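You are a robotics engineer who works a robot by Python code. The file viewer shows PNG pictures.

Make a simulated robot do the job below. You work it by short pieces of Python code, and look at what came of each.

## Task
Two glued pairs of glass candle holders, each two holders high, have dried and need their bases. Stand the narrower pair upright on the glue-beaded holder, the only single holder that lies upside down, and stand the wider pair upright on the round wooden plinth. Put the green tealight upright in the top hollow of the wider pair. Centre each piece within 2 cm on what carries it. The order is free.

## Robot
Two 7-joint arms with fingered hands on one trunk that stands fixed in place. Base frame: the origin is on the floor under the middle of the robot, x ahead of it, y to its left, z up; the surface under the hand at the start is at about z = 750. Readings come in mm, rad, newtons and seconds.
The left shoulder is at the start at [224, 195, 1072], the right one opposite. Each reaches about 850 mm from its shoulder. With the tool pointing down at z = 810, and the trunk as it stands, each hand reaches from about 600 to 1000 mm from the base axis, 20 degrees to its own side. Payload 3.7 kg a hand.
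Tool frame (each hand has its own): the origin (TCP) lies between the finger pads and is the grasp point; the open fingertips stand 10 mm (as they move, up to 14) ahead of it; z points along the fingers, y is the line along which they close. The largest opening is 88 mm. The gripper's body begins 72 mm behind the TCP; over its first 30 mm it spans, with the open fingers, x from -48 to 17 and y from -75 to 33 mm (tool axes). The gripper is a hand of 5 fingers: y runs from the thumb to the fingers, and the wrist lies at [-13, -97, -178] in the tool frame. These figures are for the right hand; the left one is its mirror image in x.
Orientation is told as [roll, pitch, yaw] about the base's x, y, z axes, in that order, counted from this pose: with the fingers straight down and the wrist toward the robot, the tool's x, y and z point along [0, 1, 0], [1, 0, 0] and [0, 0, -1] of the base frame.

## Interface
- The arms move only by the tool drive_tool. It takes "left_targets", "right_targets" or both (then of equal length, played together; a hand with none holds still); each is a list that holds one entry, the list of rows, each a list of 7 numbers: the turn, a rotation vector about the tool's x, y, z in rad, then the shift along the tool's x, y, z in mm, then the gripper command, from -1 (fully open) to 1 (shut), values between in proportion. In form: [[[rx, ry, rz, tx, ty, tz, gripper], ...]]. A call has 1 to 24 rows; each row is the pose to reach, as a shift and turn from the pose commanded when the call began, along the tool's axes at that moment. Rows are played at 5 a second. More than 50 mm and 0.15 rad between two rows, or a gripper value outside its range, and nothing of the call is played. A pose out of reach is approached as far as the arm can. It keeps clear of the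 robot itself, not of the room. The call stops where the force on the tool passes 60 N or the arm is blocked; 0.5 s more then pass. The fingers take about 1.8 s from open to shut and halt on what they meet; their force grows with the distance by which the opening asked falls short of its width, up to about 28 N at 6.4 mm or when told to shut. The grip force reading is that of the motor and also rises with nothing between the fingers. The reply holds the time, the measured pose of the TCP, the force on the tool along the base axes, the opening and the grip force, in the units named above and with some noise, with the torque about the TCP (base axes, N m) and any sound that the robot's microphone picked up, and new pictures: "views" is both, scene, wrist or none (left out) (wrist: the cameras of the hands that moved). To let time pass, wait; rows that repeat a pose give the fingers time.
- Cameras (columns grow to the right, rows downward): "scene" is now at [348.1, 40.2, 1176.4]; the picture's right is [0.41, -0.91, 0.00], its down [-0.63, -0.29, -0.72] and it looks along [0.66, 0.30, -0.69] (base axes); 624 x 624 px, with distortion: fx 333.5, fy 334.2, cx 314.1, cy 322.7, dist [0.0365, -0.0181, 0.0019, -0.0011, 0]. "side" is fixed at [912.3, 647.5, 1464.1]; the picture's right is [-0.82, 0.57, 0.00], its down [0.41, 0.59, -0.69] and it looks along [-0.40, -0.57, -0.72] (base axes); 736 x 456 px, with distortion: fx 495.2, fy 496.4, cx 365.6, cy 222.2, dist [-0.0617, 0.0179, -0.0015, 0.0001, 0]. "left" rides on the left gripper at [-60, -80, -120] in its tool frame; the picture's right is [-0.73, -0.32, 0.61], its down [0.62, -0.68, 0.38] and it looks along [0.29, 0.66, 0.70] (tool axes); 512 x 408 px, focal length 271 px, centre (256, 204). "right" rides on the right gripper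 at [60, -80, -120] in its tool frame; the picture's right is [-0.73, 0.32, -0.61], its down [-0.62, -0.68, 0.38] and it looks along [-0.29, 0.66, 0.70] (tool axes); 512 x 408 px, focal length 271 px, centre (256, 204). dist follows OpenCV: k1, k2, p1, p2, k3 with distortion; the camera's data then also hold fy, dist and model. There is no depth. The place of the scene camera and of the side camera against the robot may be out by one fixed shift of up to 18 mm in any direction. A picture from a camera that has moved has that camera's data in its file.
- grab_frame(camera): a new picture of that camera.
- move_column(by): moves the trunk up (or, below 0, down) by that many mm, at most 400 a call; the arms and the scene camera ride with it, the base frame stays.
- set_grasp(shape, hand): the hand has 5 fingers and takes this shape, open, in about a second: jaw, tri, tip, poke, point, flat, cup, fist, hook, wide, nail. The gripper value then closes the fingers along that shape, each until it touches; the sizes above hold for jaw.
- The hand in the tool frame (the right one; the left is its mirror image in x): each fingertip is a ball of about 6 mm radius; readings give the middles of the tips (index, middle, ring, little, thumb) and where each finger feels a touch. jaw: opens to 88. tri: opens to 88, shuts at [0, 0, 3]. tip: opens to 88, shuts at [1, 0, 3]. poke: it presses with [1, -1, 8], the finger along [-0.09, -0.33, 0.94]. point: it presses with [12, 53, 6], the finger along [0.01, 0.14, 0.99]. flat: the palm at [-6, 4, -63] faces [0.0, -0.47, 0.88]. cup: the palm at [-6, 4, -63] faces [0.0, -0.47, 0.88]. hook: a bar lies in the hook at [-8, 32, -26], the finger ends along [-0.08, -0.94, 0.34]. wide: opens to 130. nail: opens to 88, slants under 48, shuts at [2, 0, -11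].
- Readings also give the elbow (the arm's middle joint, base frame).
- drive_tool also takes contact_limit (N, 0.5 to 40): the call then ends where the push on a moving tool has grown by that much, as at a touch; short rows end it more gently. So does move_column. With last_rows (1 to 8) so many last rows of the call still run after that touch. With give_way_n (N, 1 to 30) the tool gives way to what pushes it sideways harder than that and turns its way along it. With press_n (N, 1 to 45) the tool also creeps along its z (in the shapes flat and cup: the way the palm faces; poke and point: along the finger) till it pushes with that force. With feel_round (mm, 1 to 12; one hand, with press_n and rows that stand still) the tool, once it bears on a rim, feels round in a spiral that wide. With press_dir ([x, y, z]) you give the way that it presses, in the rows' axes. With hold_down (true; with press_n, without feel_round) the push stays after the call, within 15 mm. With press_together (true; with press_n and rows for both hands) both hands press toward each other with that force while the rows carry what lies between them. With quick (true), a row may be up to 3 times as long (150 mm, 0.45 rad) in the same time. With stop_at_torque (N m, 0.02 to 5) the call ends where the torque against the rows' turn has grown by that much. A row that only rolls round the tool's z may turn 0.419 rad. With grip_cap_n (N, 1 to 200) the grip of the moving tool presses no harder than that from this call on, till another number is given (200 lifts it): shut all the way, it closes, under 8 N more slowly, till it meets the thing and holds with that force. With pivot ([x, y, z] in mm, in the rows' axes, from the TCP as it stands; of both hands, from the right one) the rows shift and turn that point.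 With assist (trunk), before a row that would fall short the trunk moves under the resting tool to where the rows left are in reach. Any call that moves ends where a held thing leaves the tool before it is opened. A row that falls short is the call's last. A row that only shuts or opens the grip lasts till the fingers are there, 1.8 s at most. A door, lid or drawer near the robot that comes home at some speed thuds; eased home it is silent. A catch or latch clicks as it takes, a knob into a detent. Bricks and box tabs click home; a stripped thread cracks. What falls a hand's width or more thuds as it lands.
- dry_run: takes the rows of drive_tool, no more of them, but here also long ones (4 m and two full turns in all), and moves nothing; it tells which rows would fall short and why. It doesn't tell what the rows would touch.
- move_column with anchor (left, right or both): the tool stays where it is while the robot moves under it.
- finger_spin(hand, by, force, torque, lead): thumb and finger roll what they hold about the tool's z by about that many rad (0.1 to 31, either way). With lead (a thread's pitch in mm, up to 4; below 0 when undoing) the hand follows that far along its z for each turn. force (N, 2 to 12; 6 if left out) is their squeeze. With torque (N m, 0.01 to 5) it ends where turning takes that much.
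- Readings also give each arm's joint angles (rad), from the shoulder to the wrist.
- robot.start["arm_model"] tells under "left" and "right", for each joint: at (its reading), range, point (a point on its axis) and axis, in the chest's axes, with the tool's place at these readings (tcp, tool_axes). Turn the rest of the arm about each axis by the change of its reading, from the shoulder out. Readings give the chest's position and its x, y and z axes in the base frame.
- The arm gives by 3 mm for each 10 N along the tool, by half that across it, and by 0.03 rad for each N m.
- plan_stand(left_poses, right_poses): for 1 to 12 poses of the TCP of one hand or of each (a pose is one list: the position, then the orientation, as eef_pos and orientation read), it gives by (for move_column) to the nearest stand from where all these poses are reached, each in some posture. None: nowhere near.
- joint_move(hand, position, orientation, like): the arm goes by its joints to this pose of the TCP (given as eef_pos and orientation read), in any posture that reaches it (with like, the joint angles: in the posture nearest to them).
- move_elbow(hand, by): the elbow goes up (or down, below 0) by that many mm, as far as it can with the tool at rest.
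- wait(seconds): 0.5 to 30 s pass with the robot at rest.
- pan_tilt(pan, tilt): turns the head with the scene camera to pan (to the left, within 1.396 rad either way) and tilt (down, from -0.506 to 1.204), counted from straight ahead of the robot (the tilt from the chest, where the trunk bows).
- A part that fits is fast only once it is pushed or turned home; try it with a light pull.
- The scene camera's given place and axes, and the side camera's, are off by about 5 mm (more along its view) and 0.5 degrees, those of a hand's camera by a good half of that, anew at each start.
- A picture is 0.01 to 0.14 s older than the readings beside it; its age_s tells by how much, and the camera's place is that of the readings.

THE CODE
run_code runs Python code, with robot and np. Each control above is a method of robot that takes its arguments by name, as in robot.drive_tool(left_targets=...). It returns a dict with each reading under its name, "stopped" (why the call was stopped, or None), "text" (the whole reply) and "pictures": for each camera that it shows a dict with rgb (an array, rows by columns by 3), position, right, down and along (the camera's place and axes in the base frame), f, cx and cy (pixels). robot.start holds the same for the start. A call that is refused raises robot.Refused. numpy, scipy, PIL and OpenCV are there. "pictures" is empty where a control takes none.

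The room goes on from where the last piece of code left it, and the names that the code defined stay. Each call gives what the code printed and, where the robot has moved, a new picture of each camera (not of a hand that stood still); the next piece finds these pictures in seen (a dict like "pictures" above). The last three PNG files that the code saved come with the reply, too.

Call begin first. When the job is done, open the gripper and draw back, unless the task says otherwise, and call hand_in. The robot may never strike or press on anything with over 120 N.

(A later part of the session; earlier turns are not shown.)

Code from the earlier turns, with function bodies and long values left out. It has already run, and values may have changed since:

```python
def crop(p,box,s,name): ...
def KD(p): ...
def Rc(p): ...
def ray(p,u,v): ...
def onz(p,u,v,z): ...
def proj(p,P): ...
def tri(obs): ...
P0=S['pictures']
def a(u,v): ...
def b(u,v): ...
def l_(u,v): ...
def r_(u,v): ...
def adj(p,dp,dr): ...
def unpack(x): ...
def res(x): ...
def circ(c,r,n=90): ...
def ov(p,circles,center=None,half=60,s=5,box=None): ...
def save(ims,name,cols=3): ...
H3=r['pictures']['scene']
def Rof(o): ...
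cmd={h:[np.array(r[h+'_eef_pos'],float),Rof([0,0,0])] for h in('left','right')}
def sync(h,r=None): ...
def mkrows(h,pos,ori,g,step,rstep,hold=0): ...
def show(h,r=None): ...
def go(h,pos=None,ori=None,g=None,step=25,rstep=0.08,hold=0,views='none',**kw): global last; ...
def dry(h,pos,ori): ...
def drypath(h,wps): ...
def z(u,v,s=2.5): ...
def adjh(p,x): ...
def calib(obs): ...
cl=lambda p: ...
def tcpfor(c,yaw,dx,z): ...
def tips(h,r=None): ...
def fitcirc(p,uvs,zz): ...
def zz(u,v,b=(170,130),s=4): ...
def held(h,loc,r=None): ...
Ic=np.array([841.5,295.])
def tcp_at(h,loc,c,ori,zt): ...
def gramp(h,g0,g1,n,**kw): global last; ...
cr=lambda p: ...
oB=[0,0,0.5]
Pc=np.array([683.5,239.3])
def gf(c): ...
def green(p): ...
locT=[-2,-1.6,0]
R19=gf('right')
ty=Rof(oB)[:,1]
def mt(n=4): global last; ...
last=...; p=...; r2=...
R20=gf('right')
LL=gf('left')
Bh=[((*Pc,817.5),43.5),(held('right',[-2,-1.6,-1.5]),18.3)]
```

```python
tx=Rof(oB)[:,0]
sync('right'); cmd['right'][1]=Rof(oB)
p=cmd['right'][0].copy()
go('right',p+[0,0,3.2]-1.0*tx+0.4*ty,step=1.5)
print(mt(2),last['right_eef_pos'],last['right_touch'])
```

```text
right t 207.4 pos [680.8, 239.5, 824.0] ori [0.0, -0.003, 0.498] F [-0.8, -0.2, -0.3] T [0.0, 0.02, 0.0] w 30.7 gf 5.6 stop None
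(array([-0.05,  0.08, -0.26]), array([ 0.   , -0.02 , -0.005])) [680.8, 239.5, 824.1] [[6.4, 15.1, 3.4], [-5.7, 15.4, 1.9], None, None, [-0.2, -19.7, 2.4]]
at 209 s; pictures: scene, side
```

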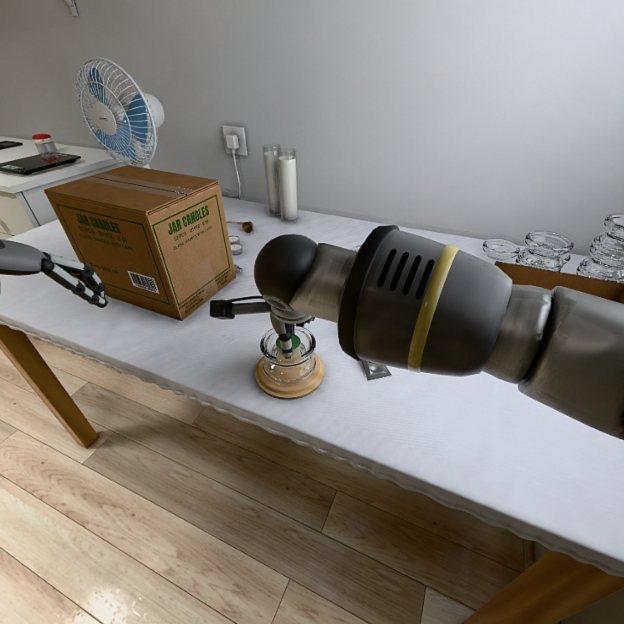

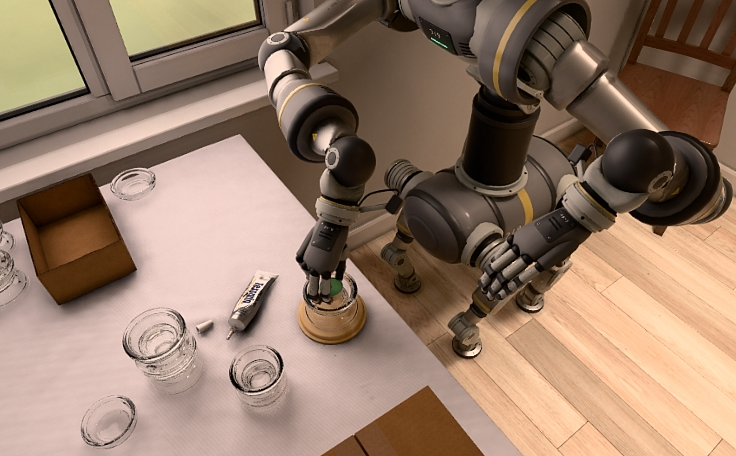

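```python
p=cmd['right'][0].copy()
go('right',p+[0.6,0.5,-1.6]); print(mt(1),last['right_eef_pos'])
r=go('right',g=0.13,hold=1); print(r['right_fingertips'],r.get('right_touch'),r['text'][-300:])
print(mt(2),last['right_eef_pos'],last.get('right_touch'))
R21=gf('right'); LL=gf('left')
Bh=[((*Pc,817.5),43.5),(held('right',[-2,-1.6,-1.5]),18.3)]
save([ov(cr(R21),Bh,box=(70,130,370,408),s=3),ov(cl(LL),Bh,box=(270,0,450,160),s=5)],'a.png')
```

```text
right t 211.6 pos [682.4, 239.7, 821.2] ori [0.0, -0.003, 0.498] F [0.1, 0.3, -0.5] T [-0.02, 0.03, 0.0] w 30.6 gf 5.9 stop None
(array([0.33, 0.13, 0.  ]), array([0.01, 0.05, 0.01])) [682.3, 239.7, 821.0]
right t 214.2 pos [682.6, 239.9, 821.4] ori [0.0, -0.003, 0.498] F [0.9, 1.1, 1.6] T [0.04, -0.04, -0.01] w 37.8 gf 0.2 stop None
[[6.6, 23.8, 4.5], [-6.7, 23.3, 2.6], [-20.3, -3.9, -55.7], [-30.7, -4.0, -58.6], [-0.1, -27.5, 2.5]] [None, [-7.7, 34.5, 1.7], None, None, [3.3, -34.5, 3.5]] , 1.093]
right_elbow: [543.9, -119.2, 1012.7]
right joints allow a turn about the tool's z of: [0.873, -1.571]
trunk travel left (down, up): [-99.0, 316.0]
chest position: [208.7, 0.3, 1082.4]
chest axes: [[0.8028, 0.0, -0.5963], [0.0, 1.0, 0.0], [0.5963, 0.0, 0.8028]]
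head pan, tilt: [0.422, 0.679]
(array([1.64, 0.44, 2.76]), array([-0.01 ,  0.   , -0.005])) [681.9, 239.5, 821.4] [None, [-6.6, 34.1, 1.1], None, None, [3.0, -31.4, 11.0]]
at 216 s; pictures: scene, right, side, a.png
```

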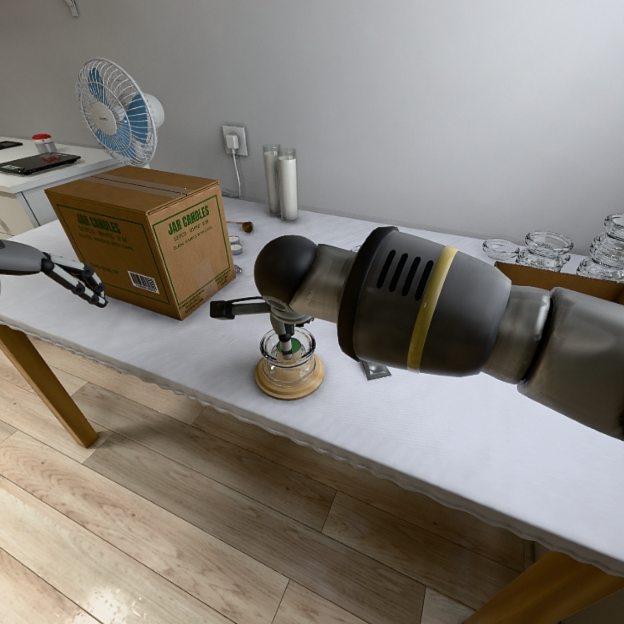

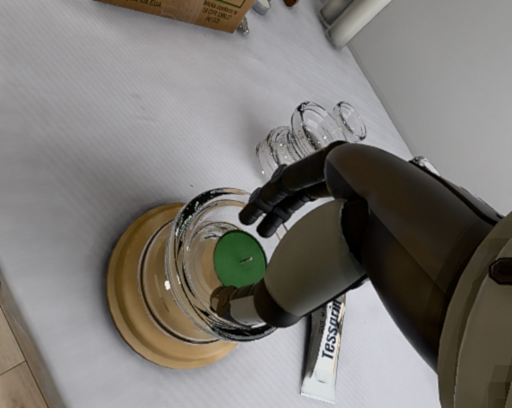

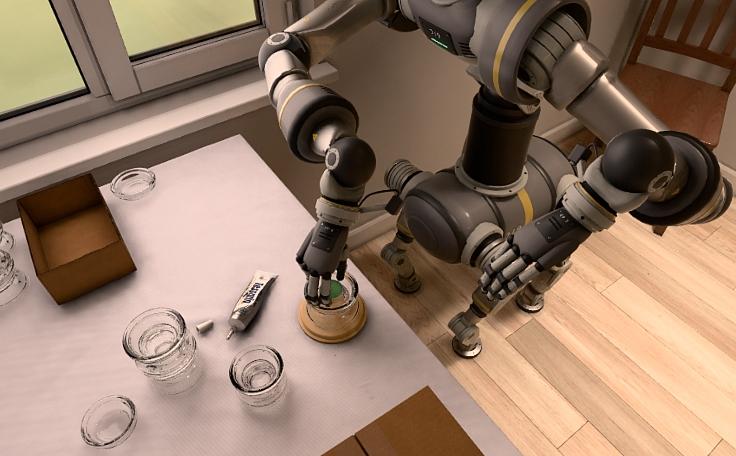

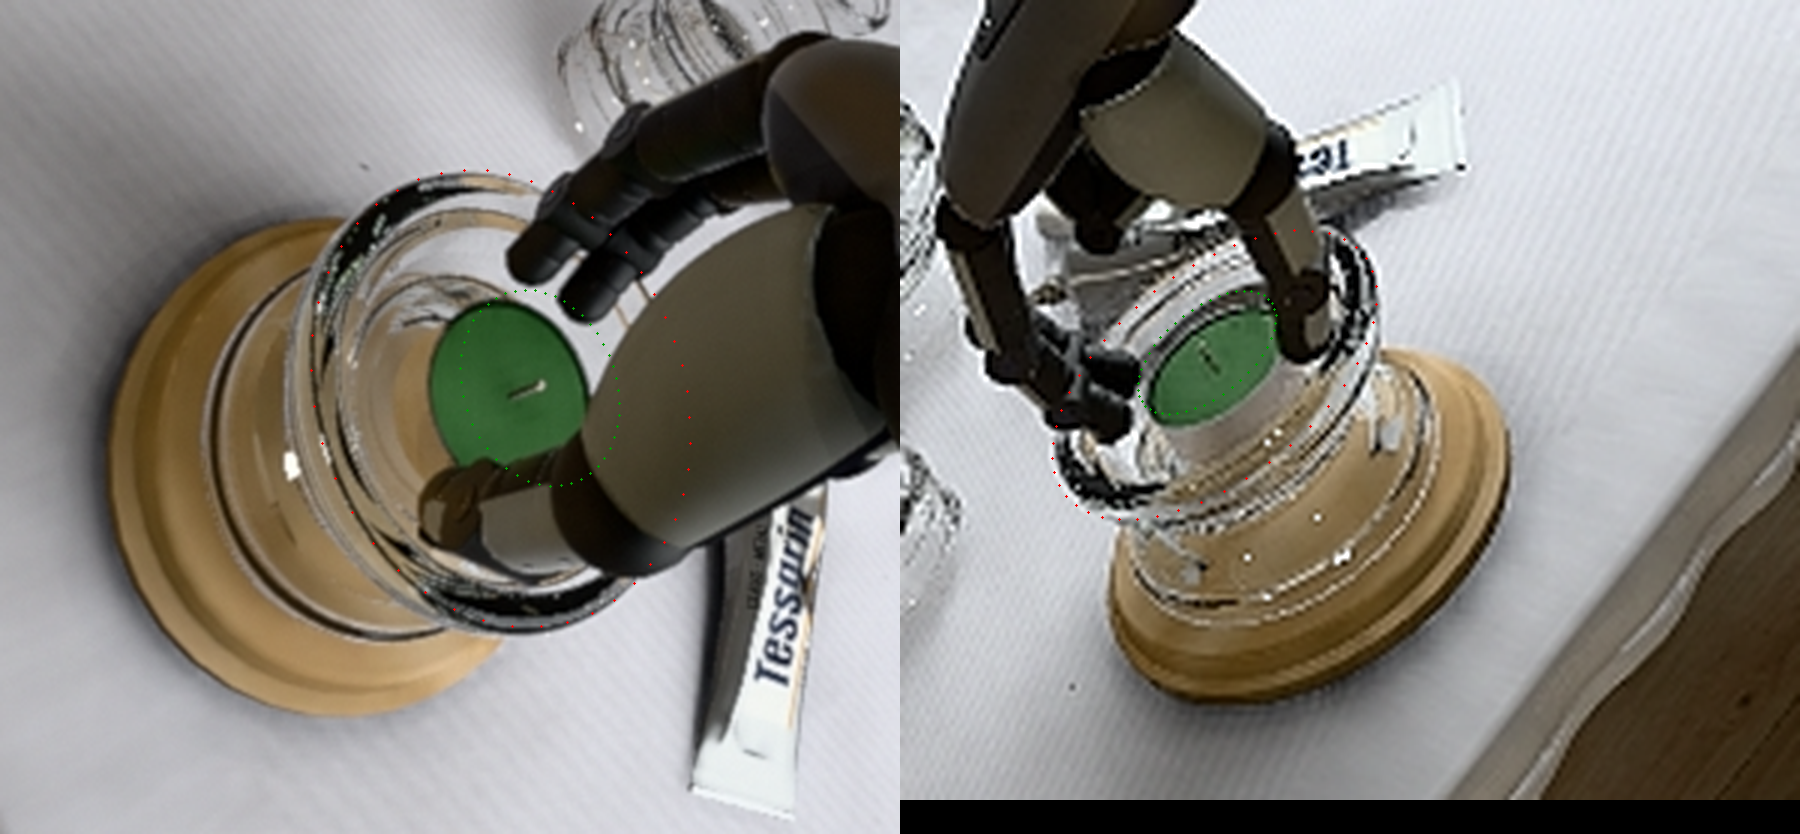

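```python
p=cmd['right'][0].copy()
go('right',p+[0.5,0.3,4],step=1); print(mt(1),last.get('right_touch'))
go('right',p+[0.5,0.3,10],step=2); F,T=mt(1); print(F,last.get('right_touch'))
if F[2]>-0.8:
    go('right',p+[0,0,60],step=8,hold=1,views='both')
R22=gf('right'); LL=gf('left')
save([ov(cr(R22),[],box=(70,130,370,408),s=3),ov(cl(LL),[],box=(270,0,450,160),s=5)],'a.png')
```

```text
right t 219.9 pos [683.5, 240.2, 824.7] ori [0.0, -0.003, 0.498] F [0.5, 0.9, 0.3] T [0.02, 0.0, 0.0] w 35.3 gf 0.1 stop None
(array([-0.08,  0.04,  0.2 ]), array([0.  , 0.  , 0.02])) None
right t 221.9 pos [681.6, 240.1, 831.6] ori [0.0, -0.003, 0.498] F [0.9, -0.3, -0.2] T [0.0, -0.03, 0.02] w 37.8 gf 0.1 stop None
[-0.41  0.23 -0.32] None
right t 224.5 pos [681.9, 239.7, 881.0] ori [0.0, -0.003, 0.498] F [0.0, -0.3, 0.1] T [0.04, 0.0, -0.01] w 37.8 gf 0.1 stop None
at 226 s; pictures: scene, right, side, a.png
```

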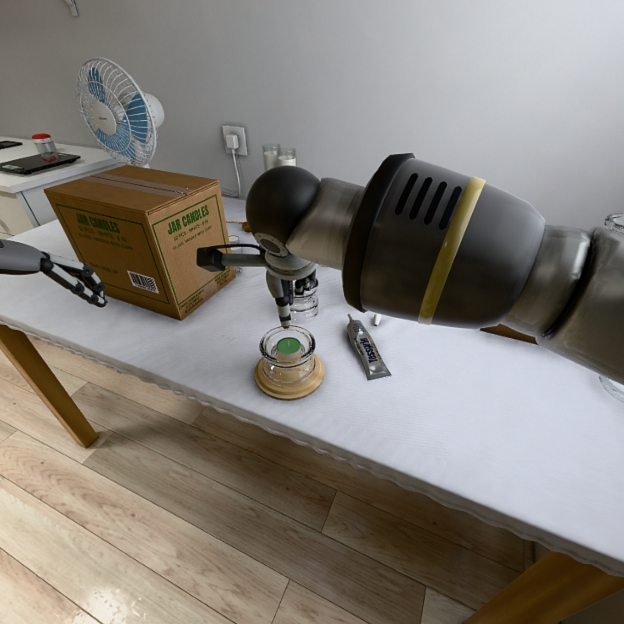

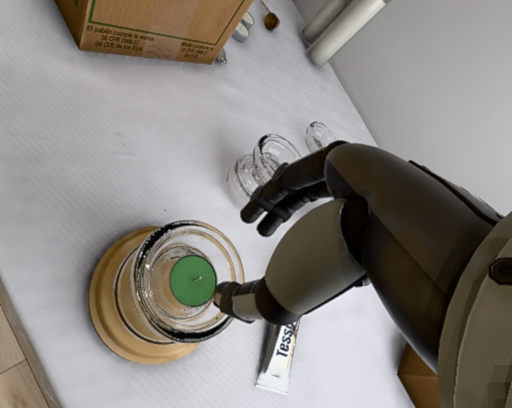

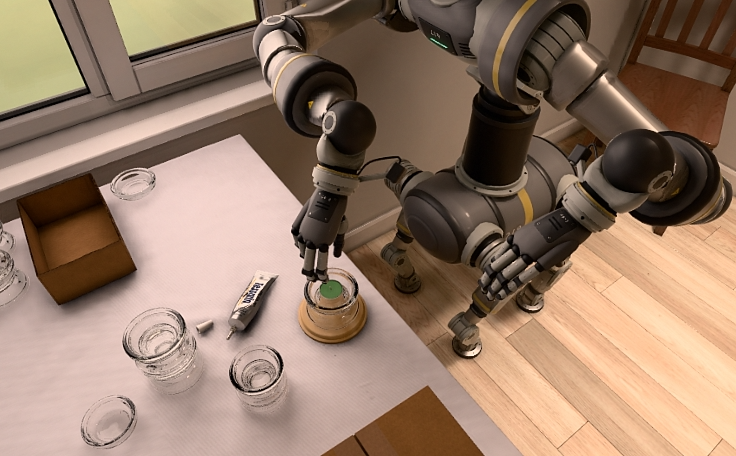

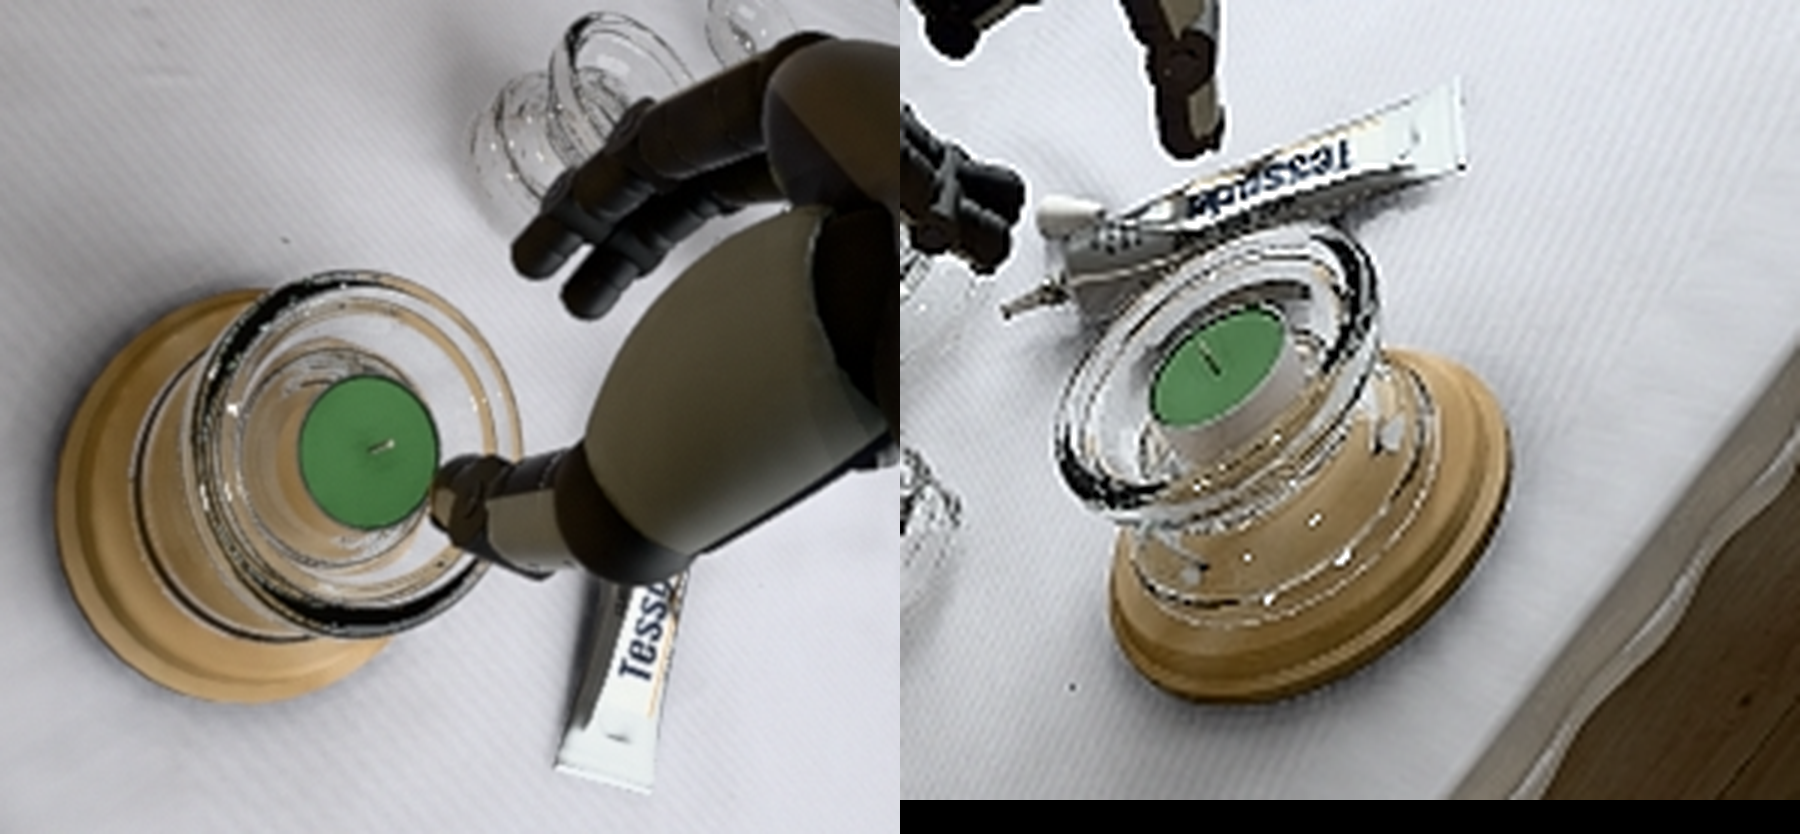

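```python
go('right',[640,190,905],oB,g=-1,hold=1); R23=gf('right')
go('right',[560,-60,950],[0,0,0.3],hold=1)
go('left',g=-1,hold=1)
last=robot.wait(seconds=5)
SC=gf('scene'); SD=gf('side'); LL=gf('left')
def q(u,v): return zz(u,v,(70,130),3)
for zt in(814,817,820): print('tealight',zt,fitcirc(cr(R22),green(R22),zt)[0],fitcirc(cr(R23),green(R23),zt)[0],fitcirc(cl(LL),green(LL),zt)[0])
print('wide rim',fitcirc(cr(R22),[q(*t) for t in [(190,430),(210,345),(270,285),(345,270),(430,295),(495,360),(523,440),(470,595),(420,628),(360,638),(290,620),(225,555)]],817.5)[0])
print('wide foot',fitcirc(cr(R22),[q(*t) for t in [(128,480),(145,405),(135,545),(175,605),(240,640),(300,640)]],772)[0])
print('plinth',fitcirc(cr(R22),[q(*t) for t in [(55,490),(80,390),(150,315),(230,288),(75,590),(140,670),(240,703),(330,685)]],756)[0])
Pn=(681.5,239.5)
cs=[((*Pn,817.5),43.5),((*Pn,772),43),((*Pn,756),58),((*Pn,817),18.3)]
ci=[((*Ic,819),38),((*Ic,774),37),((*Ic,755),37)]
save([ov(cr(R23),cs,(*Pn,790),80,4),ov(cr(R23),ci,(*Ic,790),53,6),ov(SC,[],box=(240,255,400,415),s=4)],'a.png')
d2=np.abs(SD['rgb'].astype(int)-P0['side']['rgb'].astype(int)).max(2); d1=np.abs(SC['rgb'].astype(int)-H3['rgb'].astype(int)).max(2)
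save([np.dstack([np.clip(d*3,0,255).astype(np.uint8)]*3) for d in(d1,d2)],'b.png')
crop(SD,(190,240,390,430),5,'c.png')
```

```text
right t 228.7 pos [639.6, 189.0, 903.3] ori [0.0, -0.003, 0.498] F [-1.0, 0.2, 0.7] T [-0.01, -0.03, -0.01] w 87.6 gf 0.1 stop None
right t 231.9 pos [560.5, -60.2, 949.7] ori [0.002, -0.004, 0.307] F [-0.6, 0.9, 0.1] T [0.0, -0.01, 0.01] w 87.2 gf 0.1 stop None
left t 233.3 pos [500.3, 438.2, 930.2] ori [0.005, -0.002, -0.298] F [0.2, 0.1, 0.6] T [0.01, 0.03, 0.01] w 129.7 gf 0.1 stop None
tealight 814 [681.  236.8  18.1] [682.7 237.4  18.1] [685.8 234.4  17.3]
tealight 817 [679.5 237.   17.8] [680.7 236.9  17.8] [682.2 236.6  17.1]
tealight 820 [677.9 237.2  17.5] [678.7 236.4  17.6] [678.6 238.7  16.9]
wide rim [681.6 238.8  43.3]
wide foot [680.5 239.8  43.6]
plinth [683.7 240.1  59.3]
at 238 s; pictures: scene, right, left, side, a.png, b.png, c.png
```

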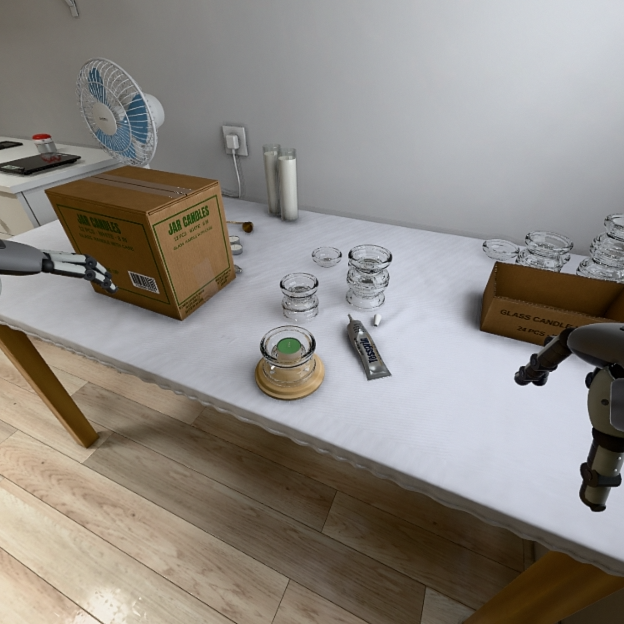

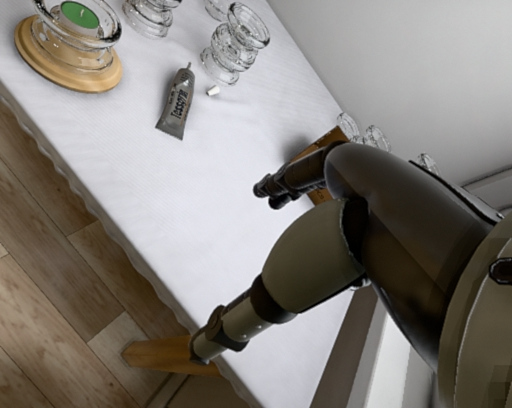

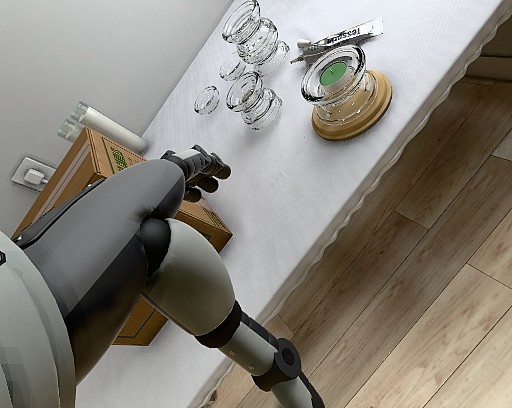

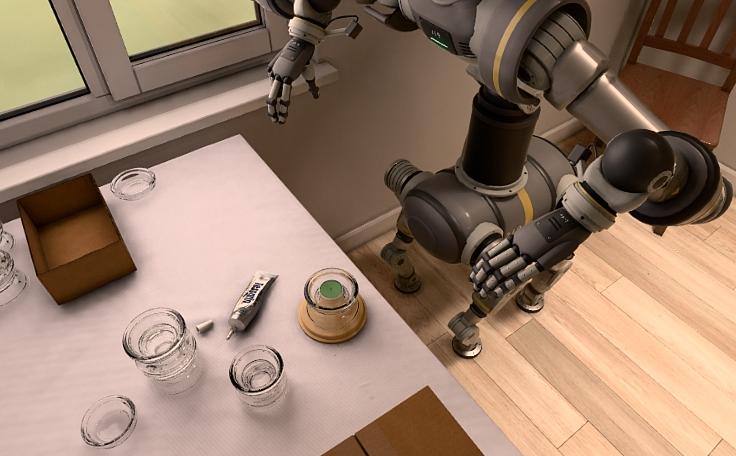

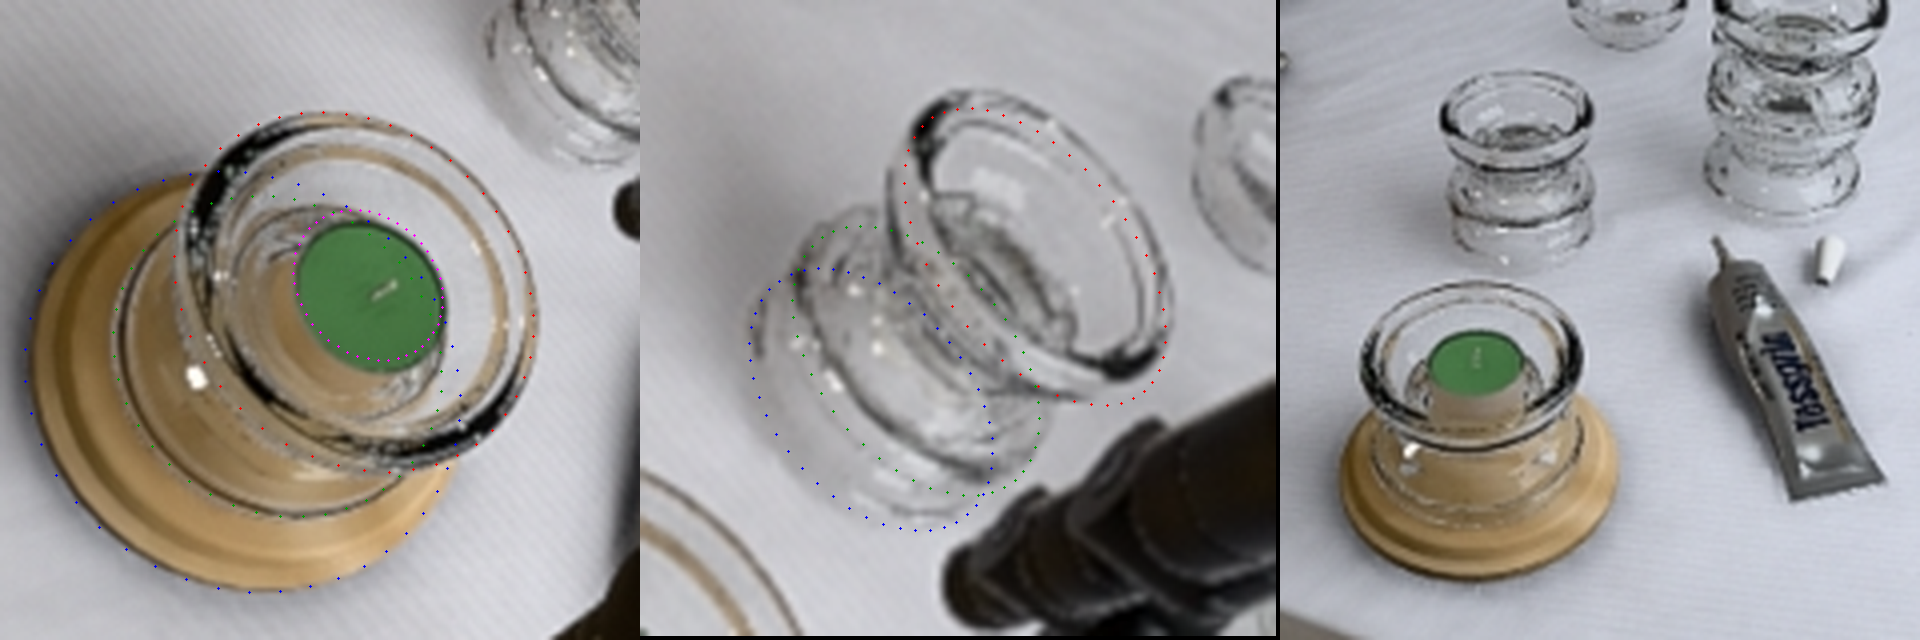

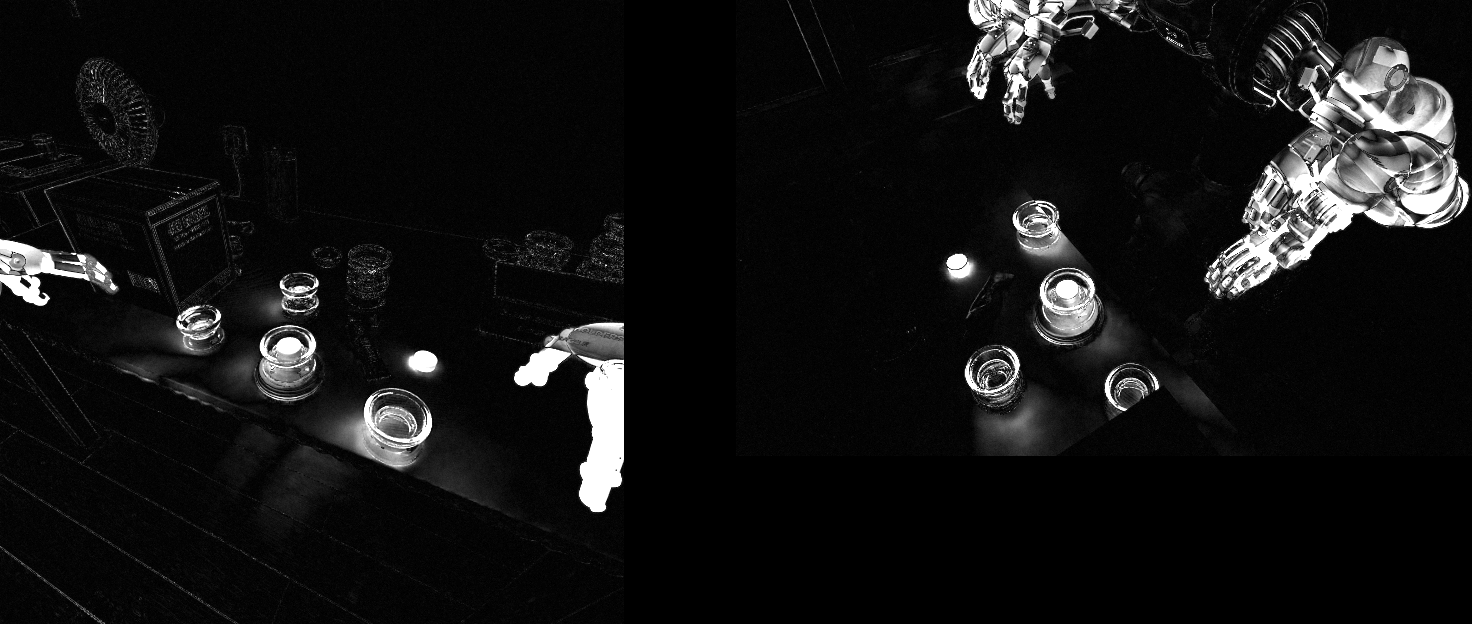

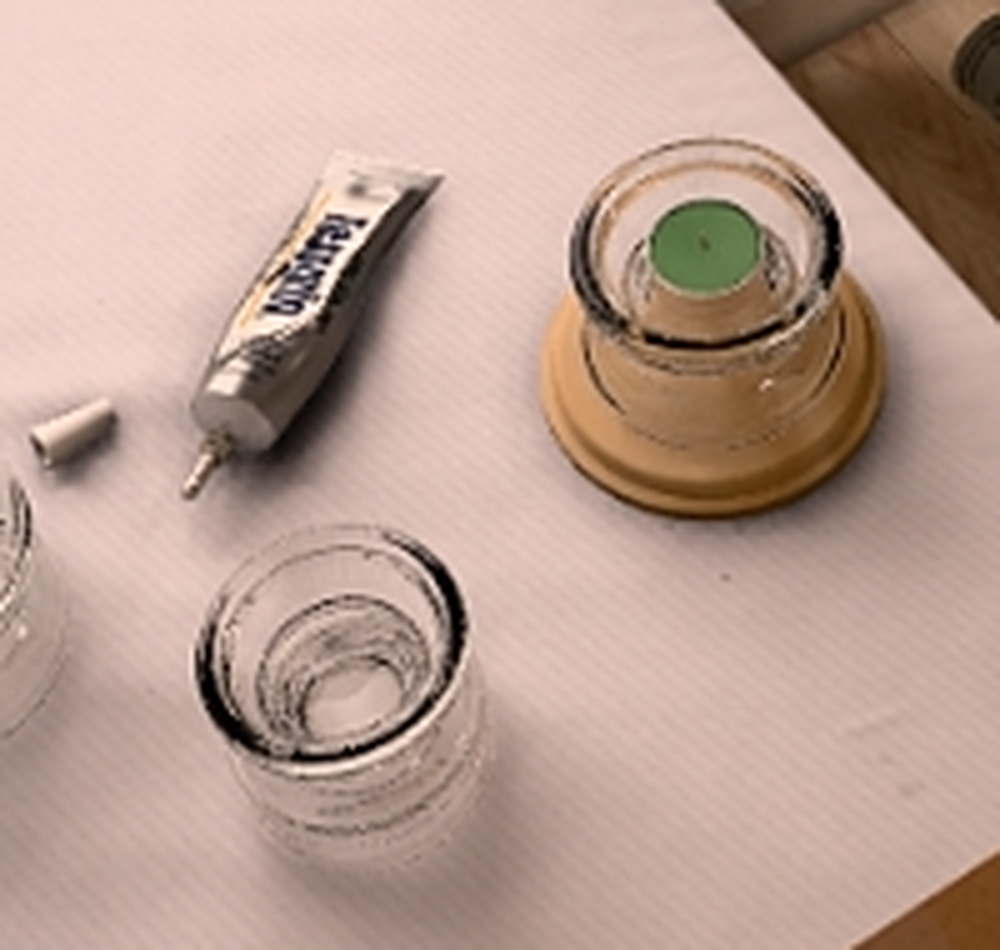

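Request:
hand_in()

```text
Handed in.
```

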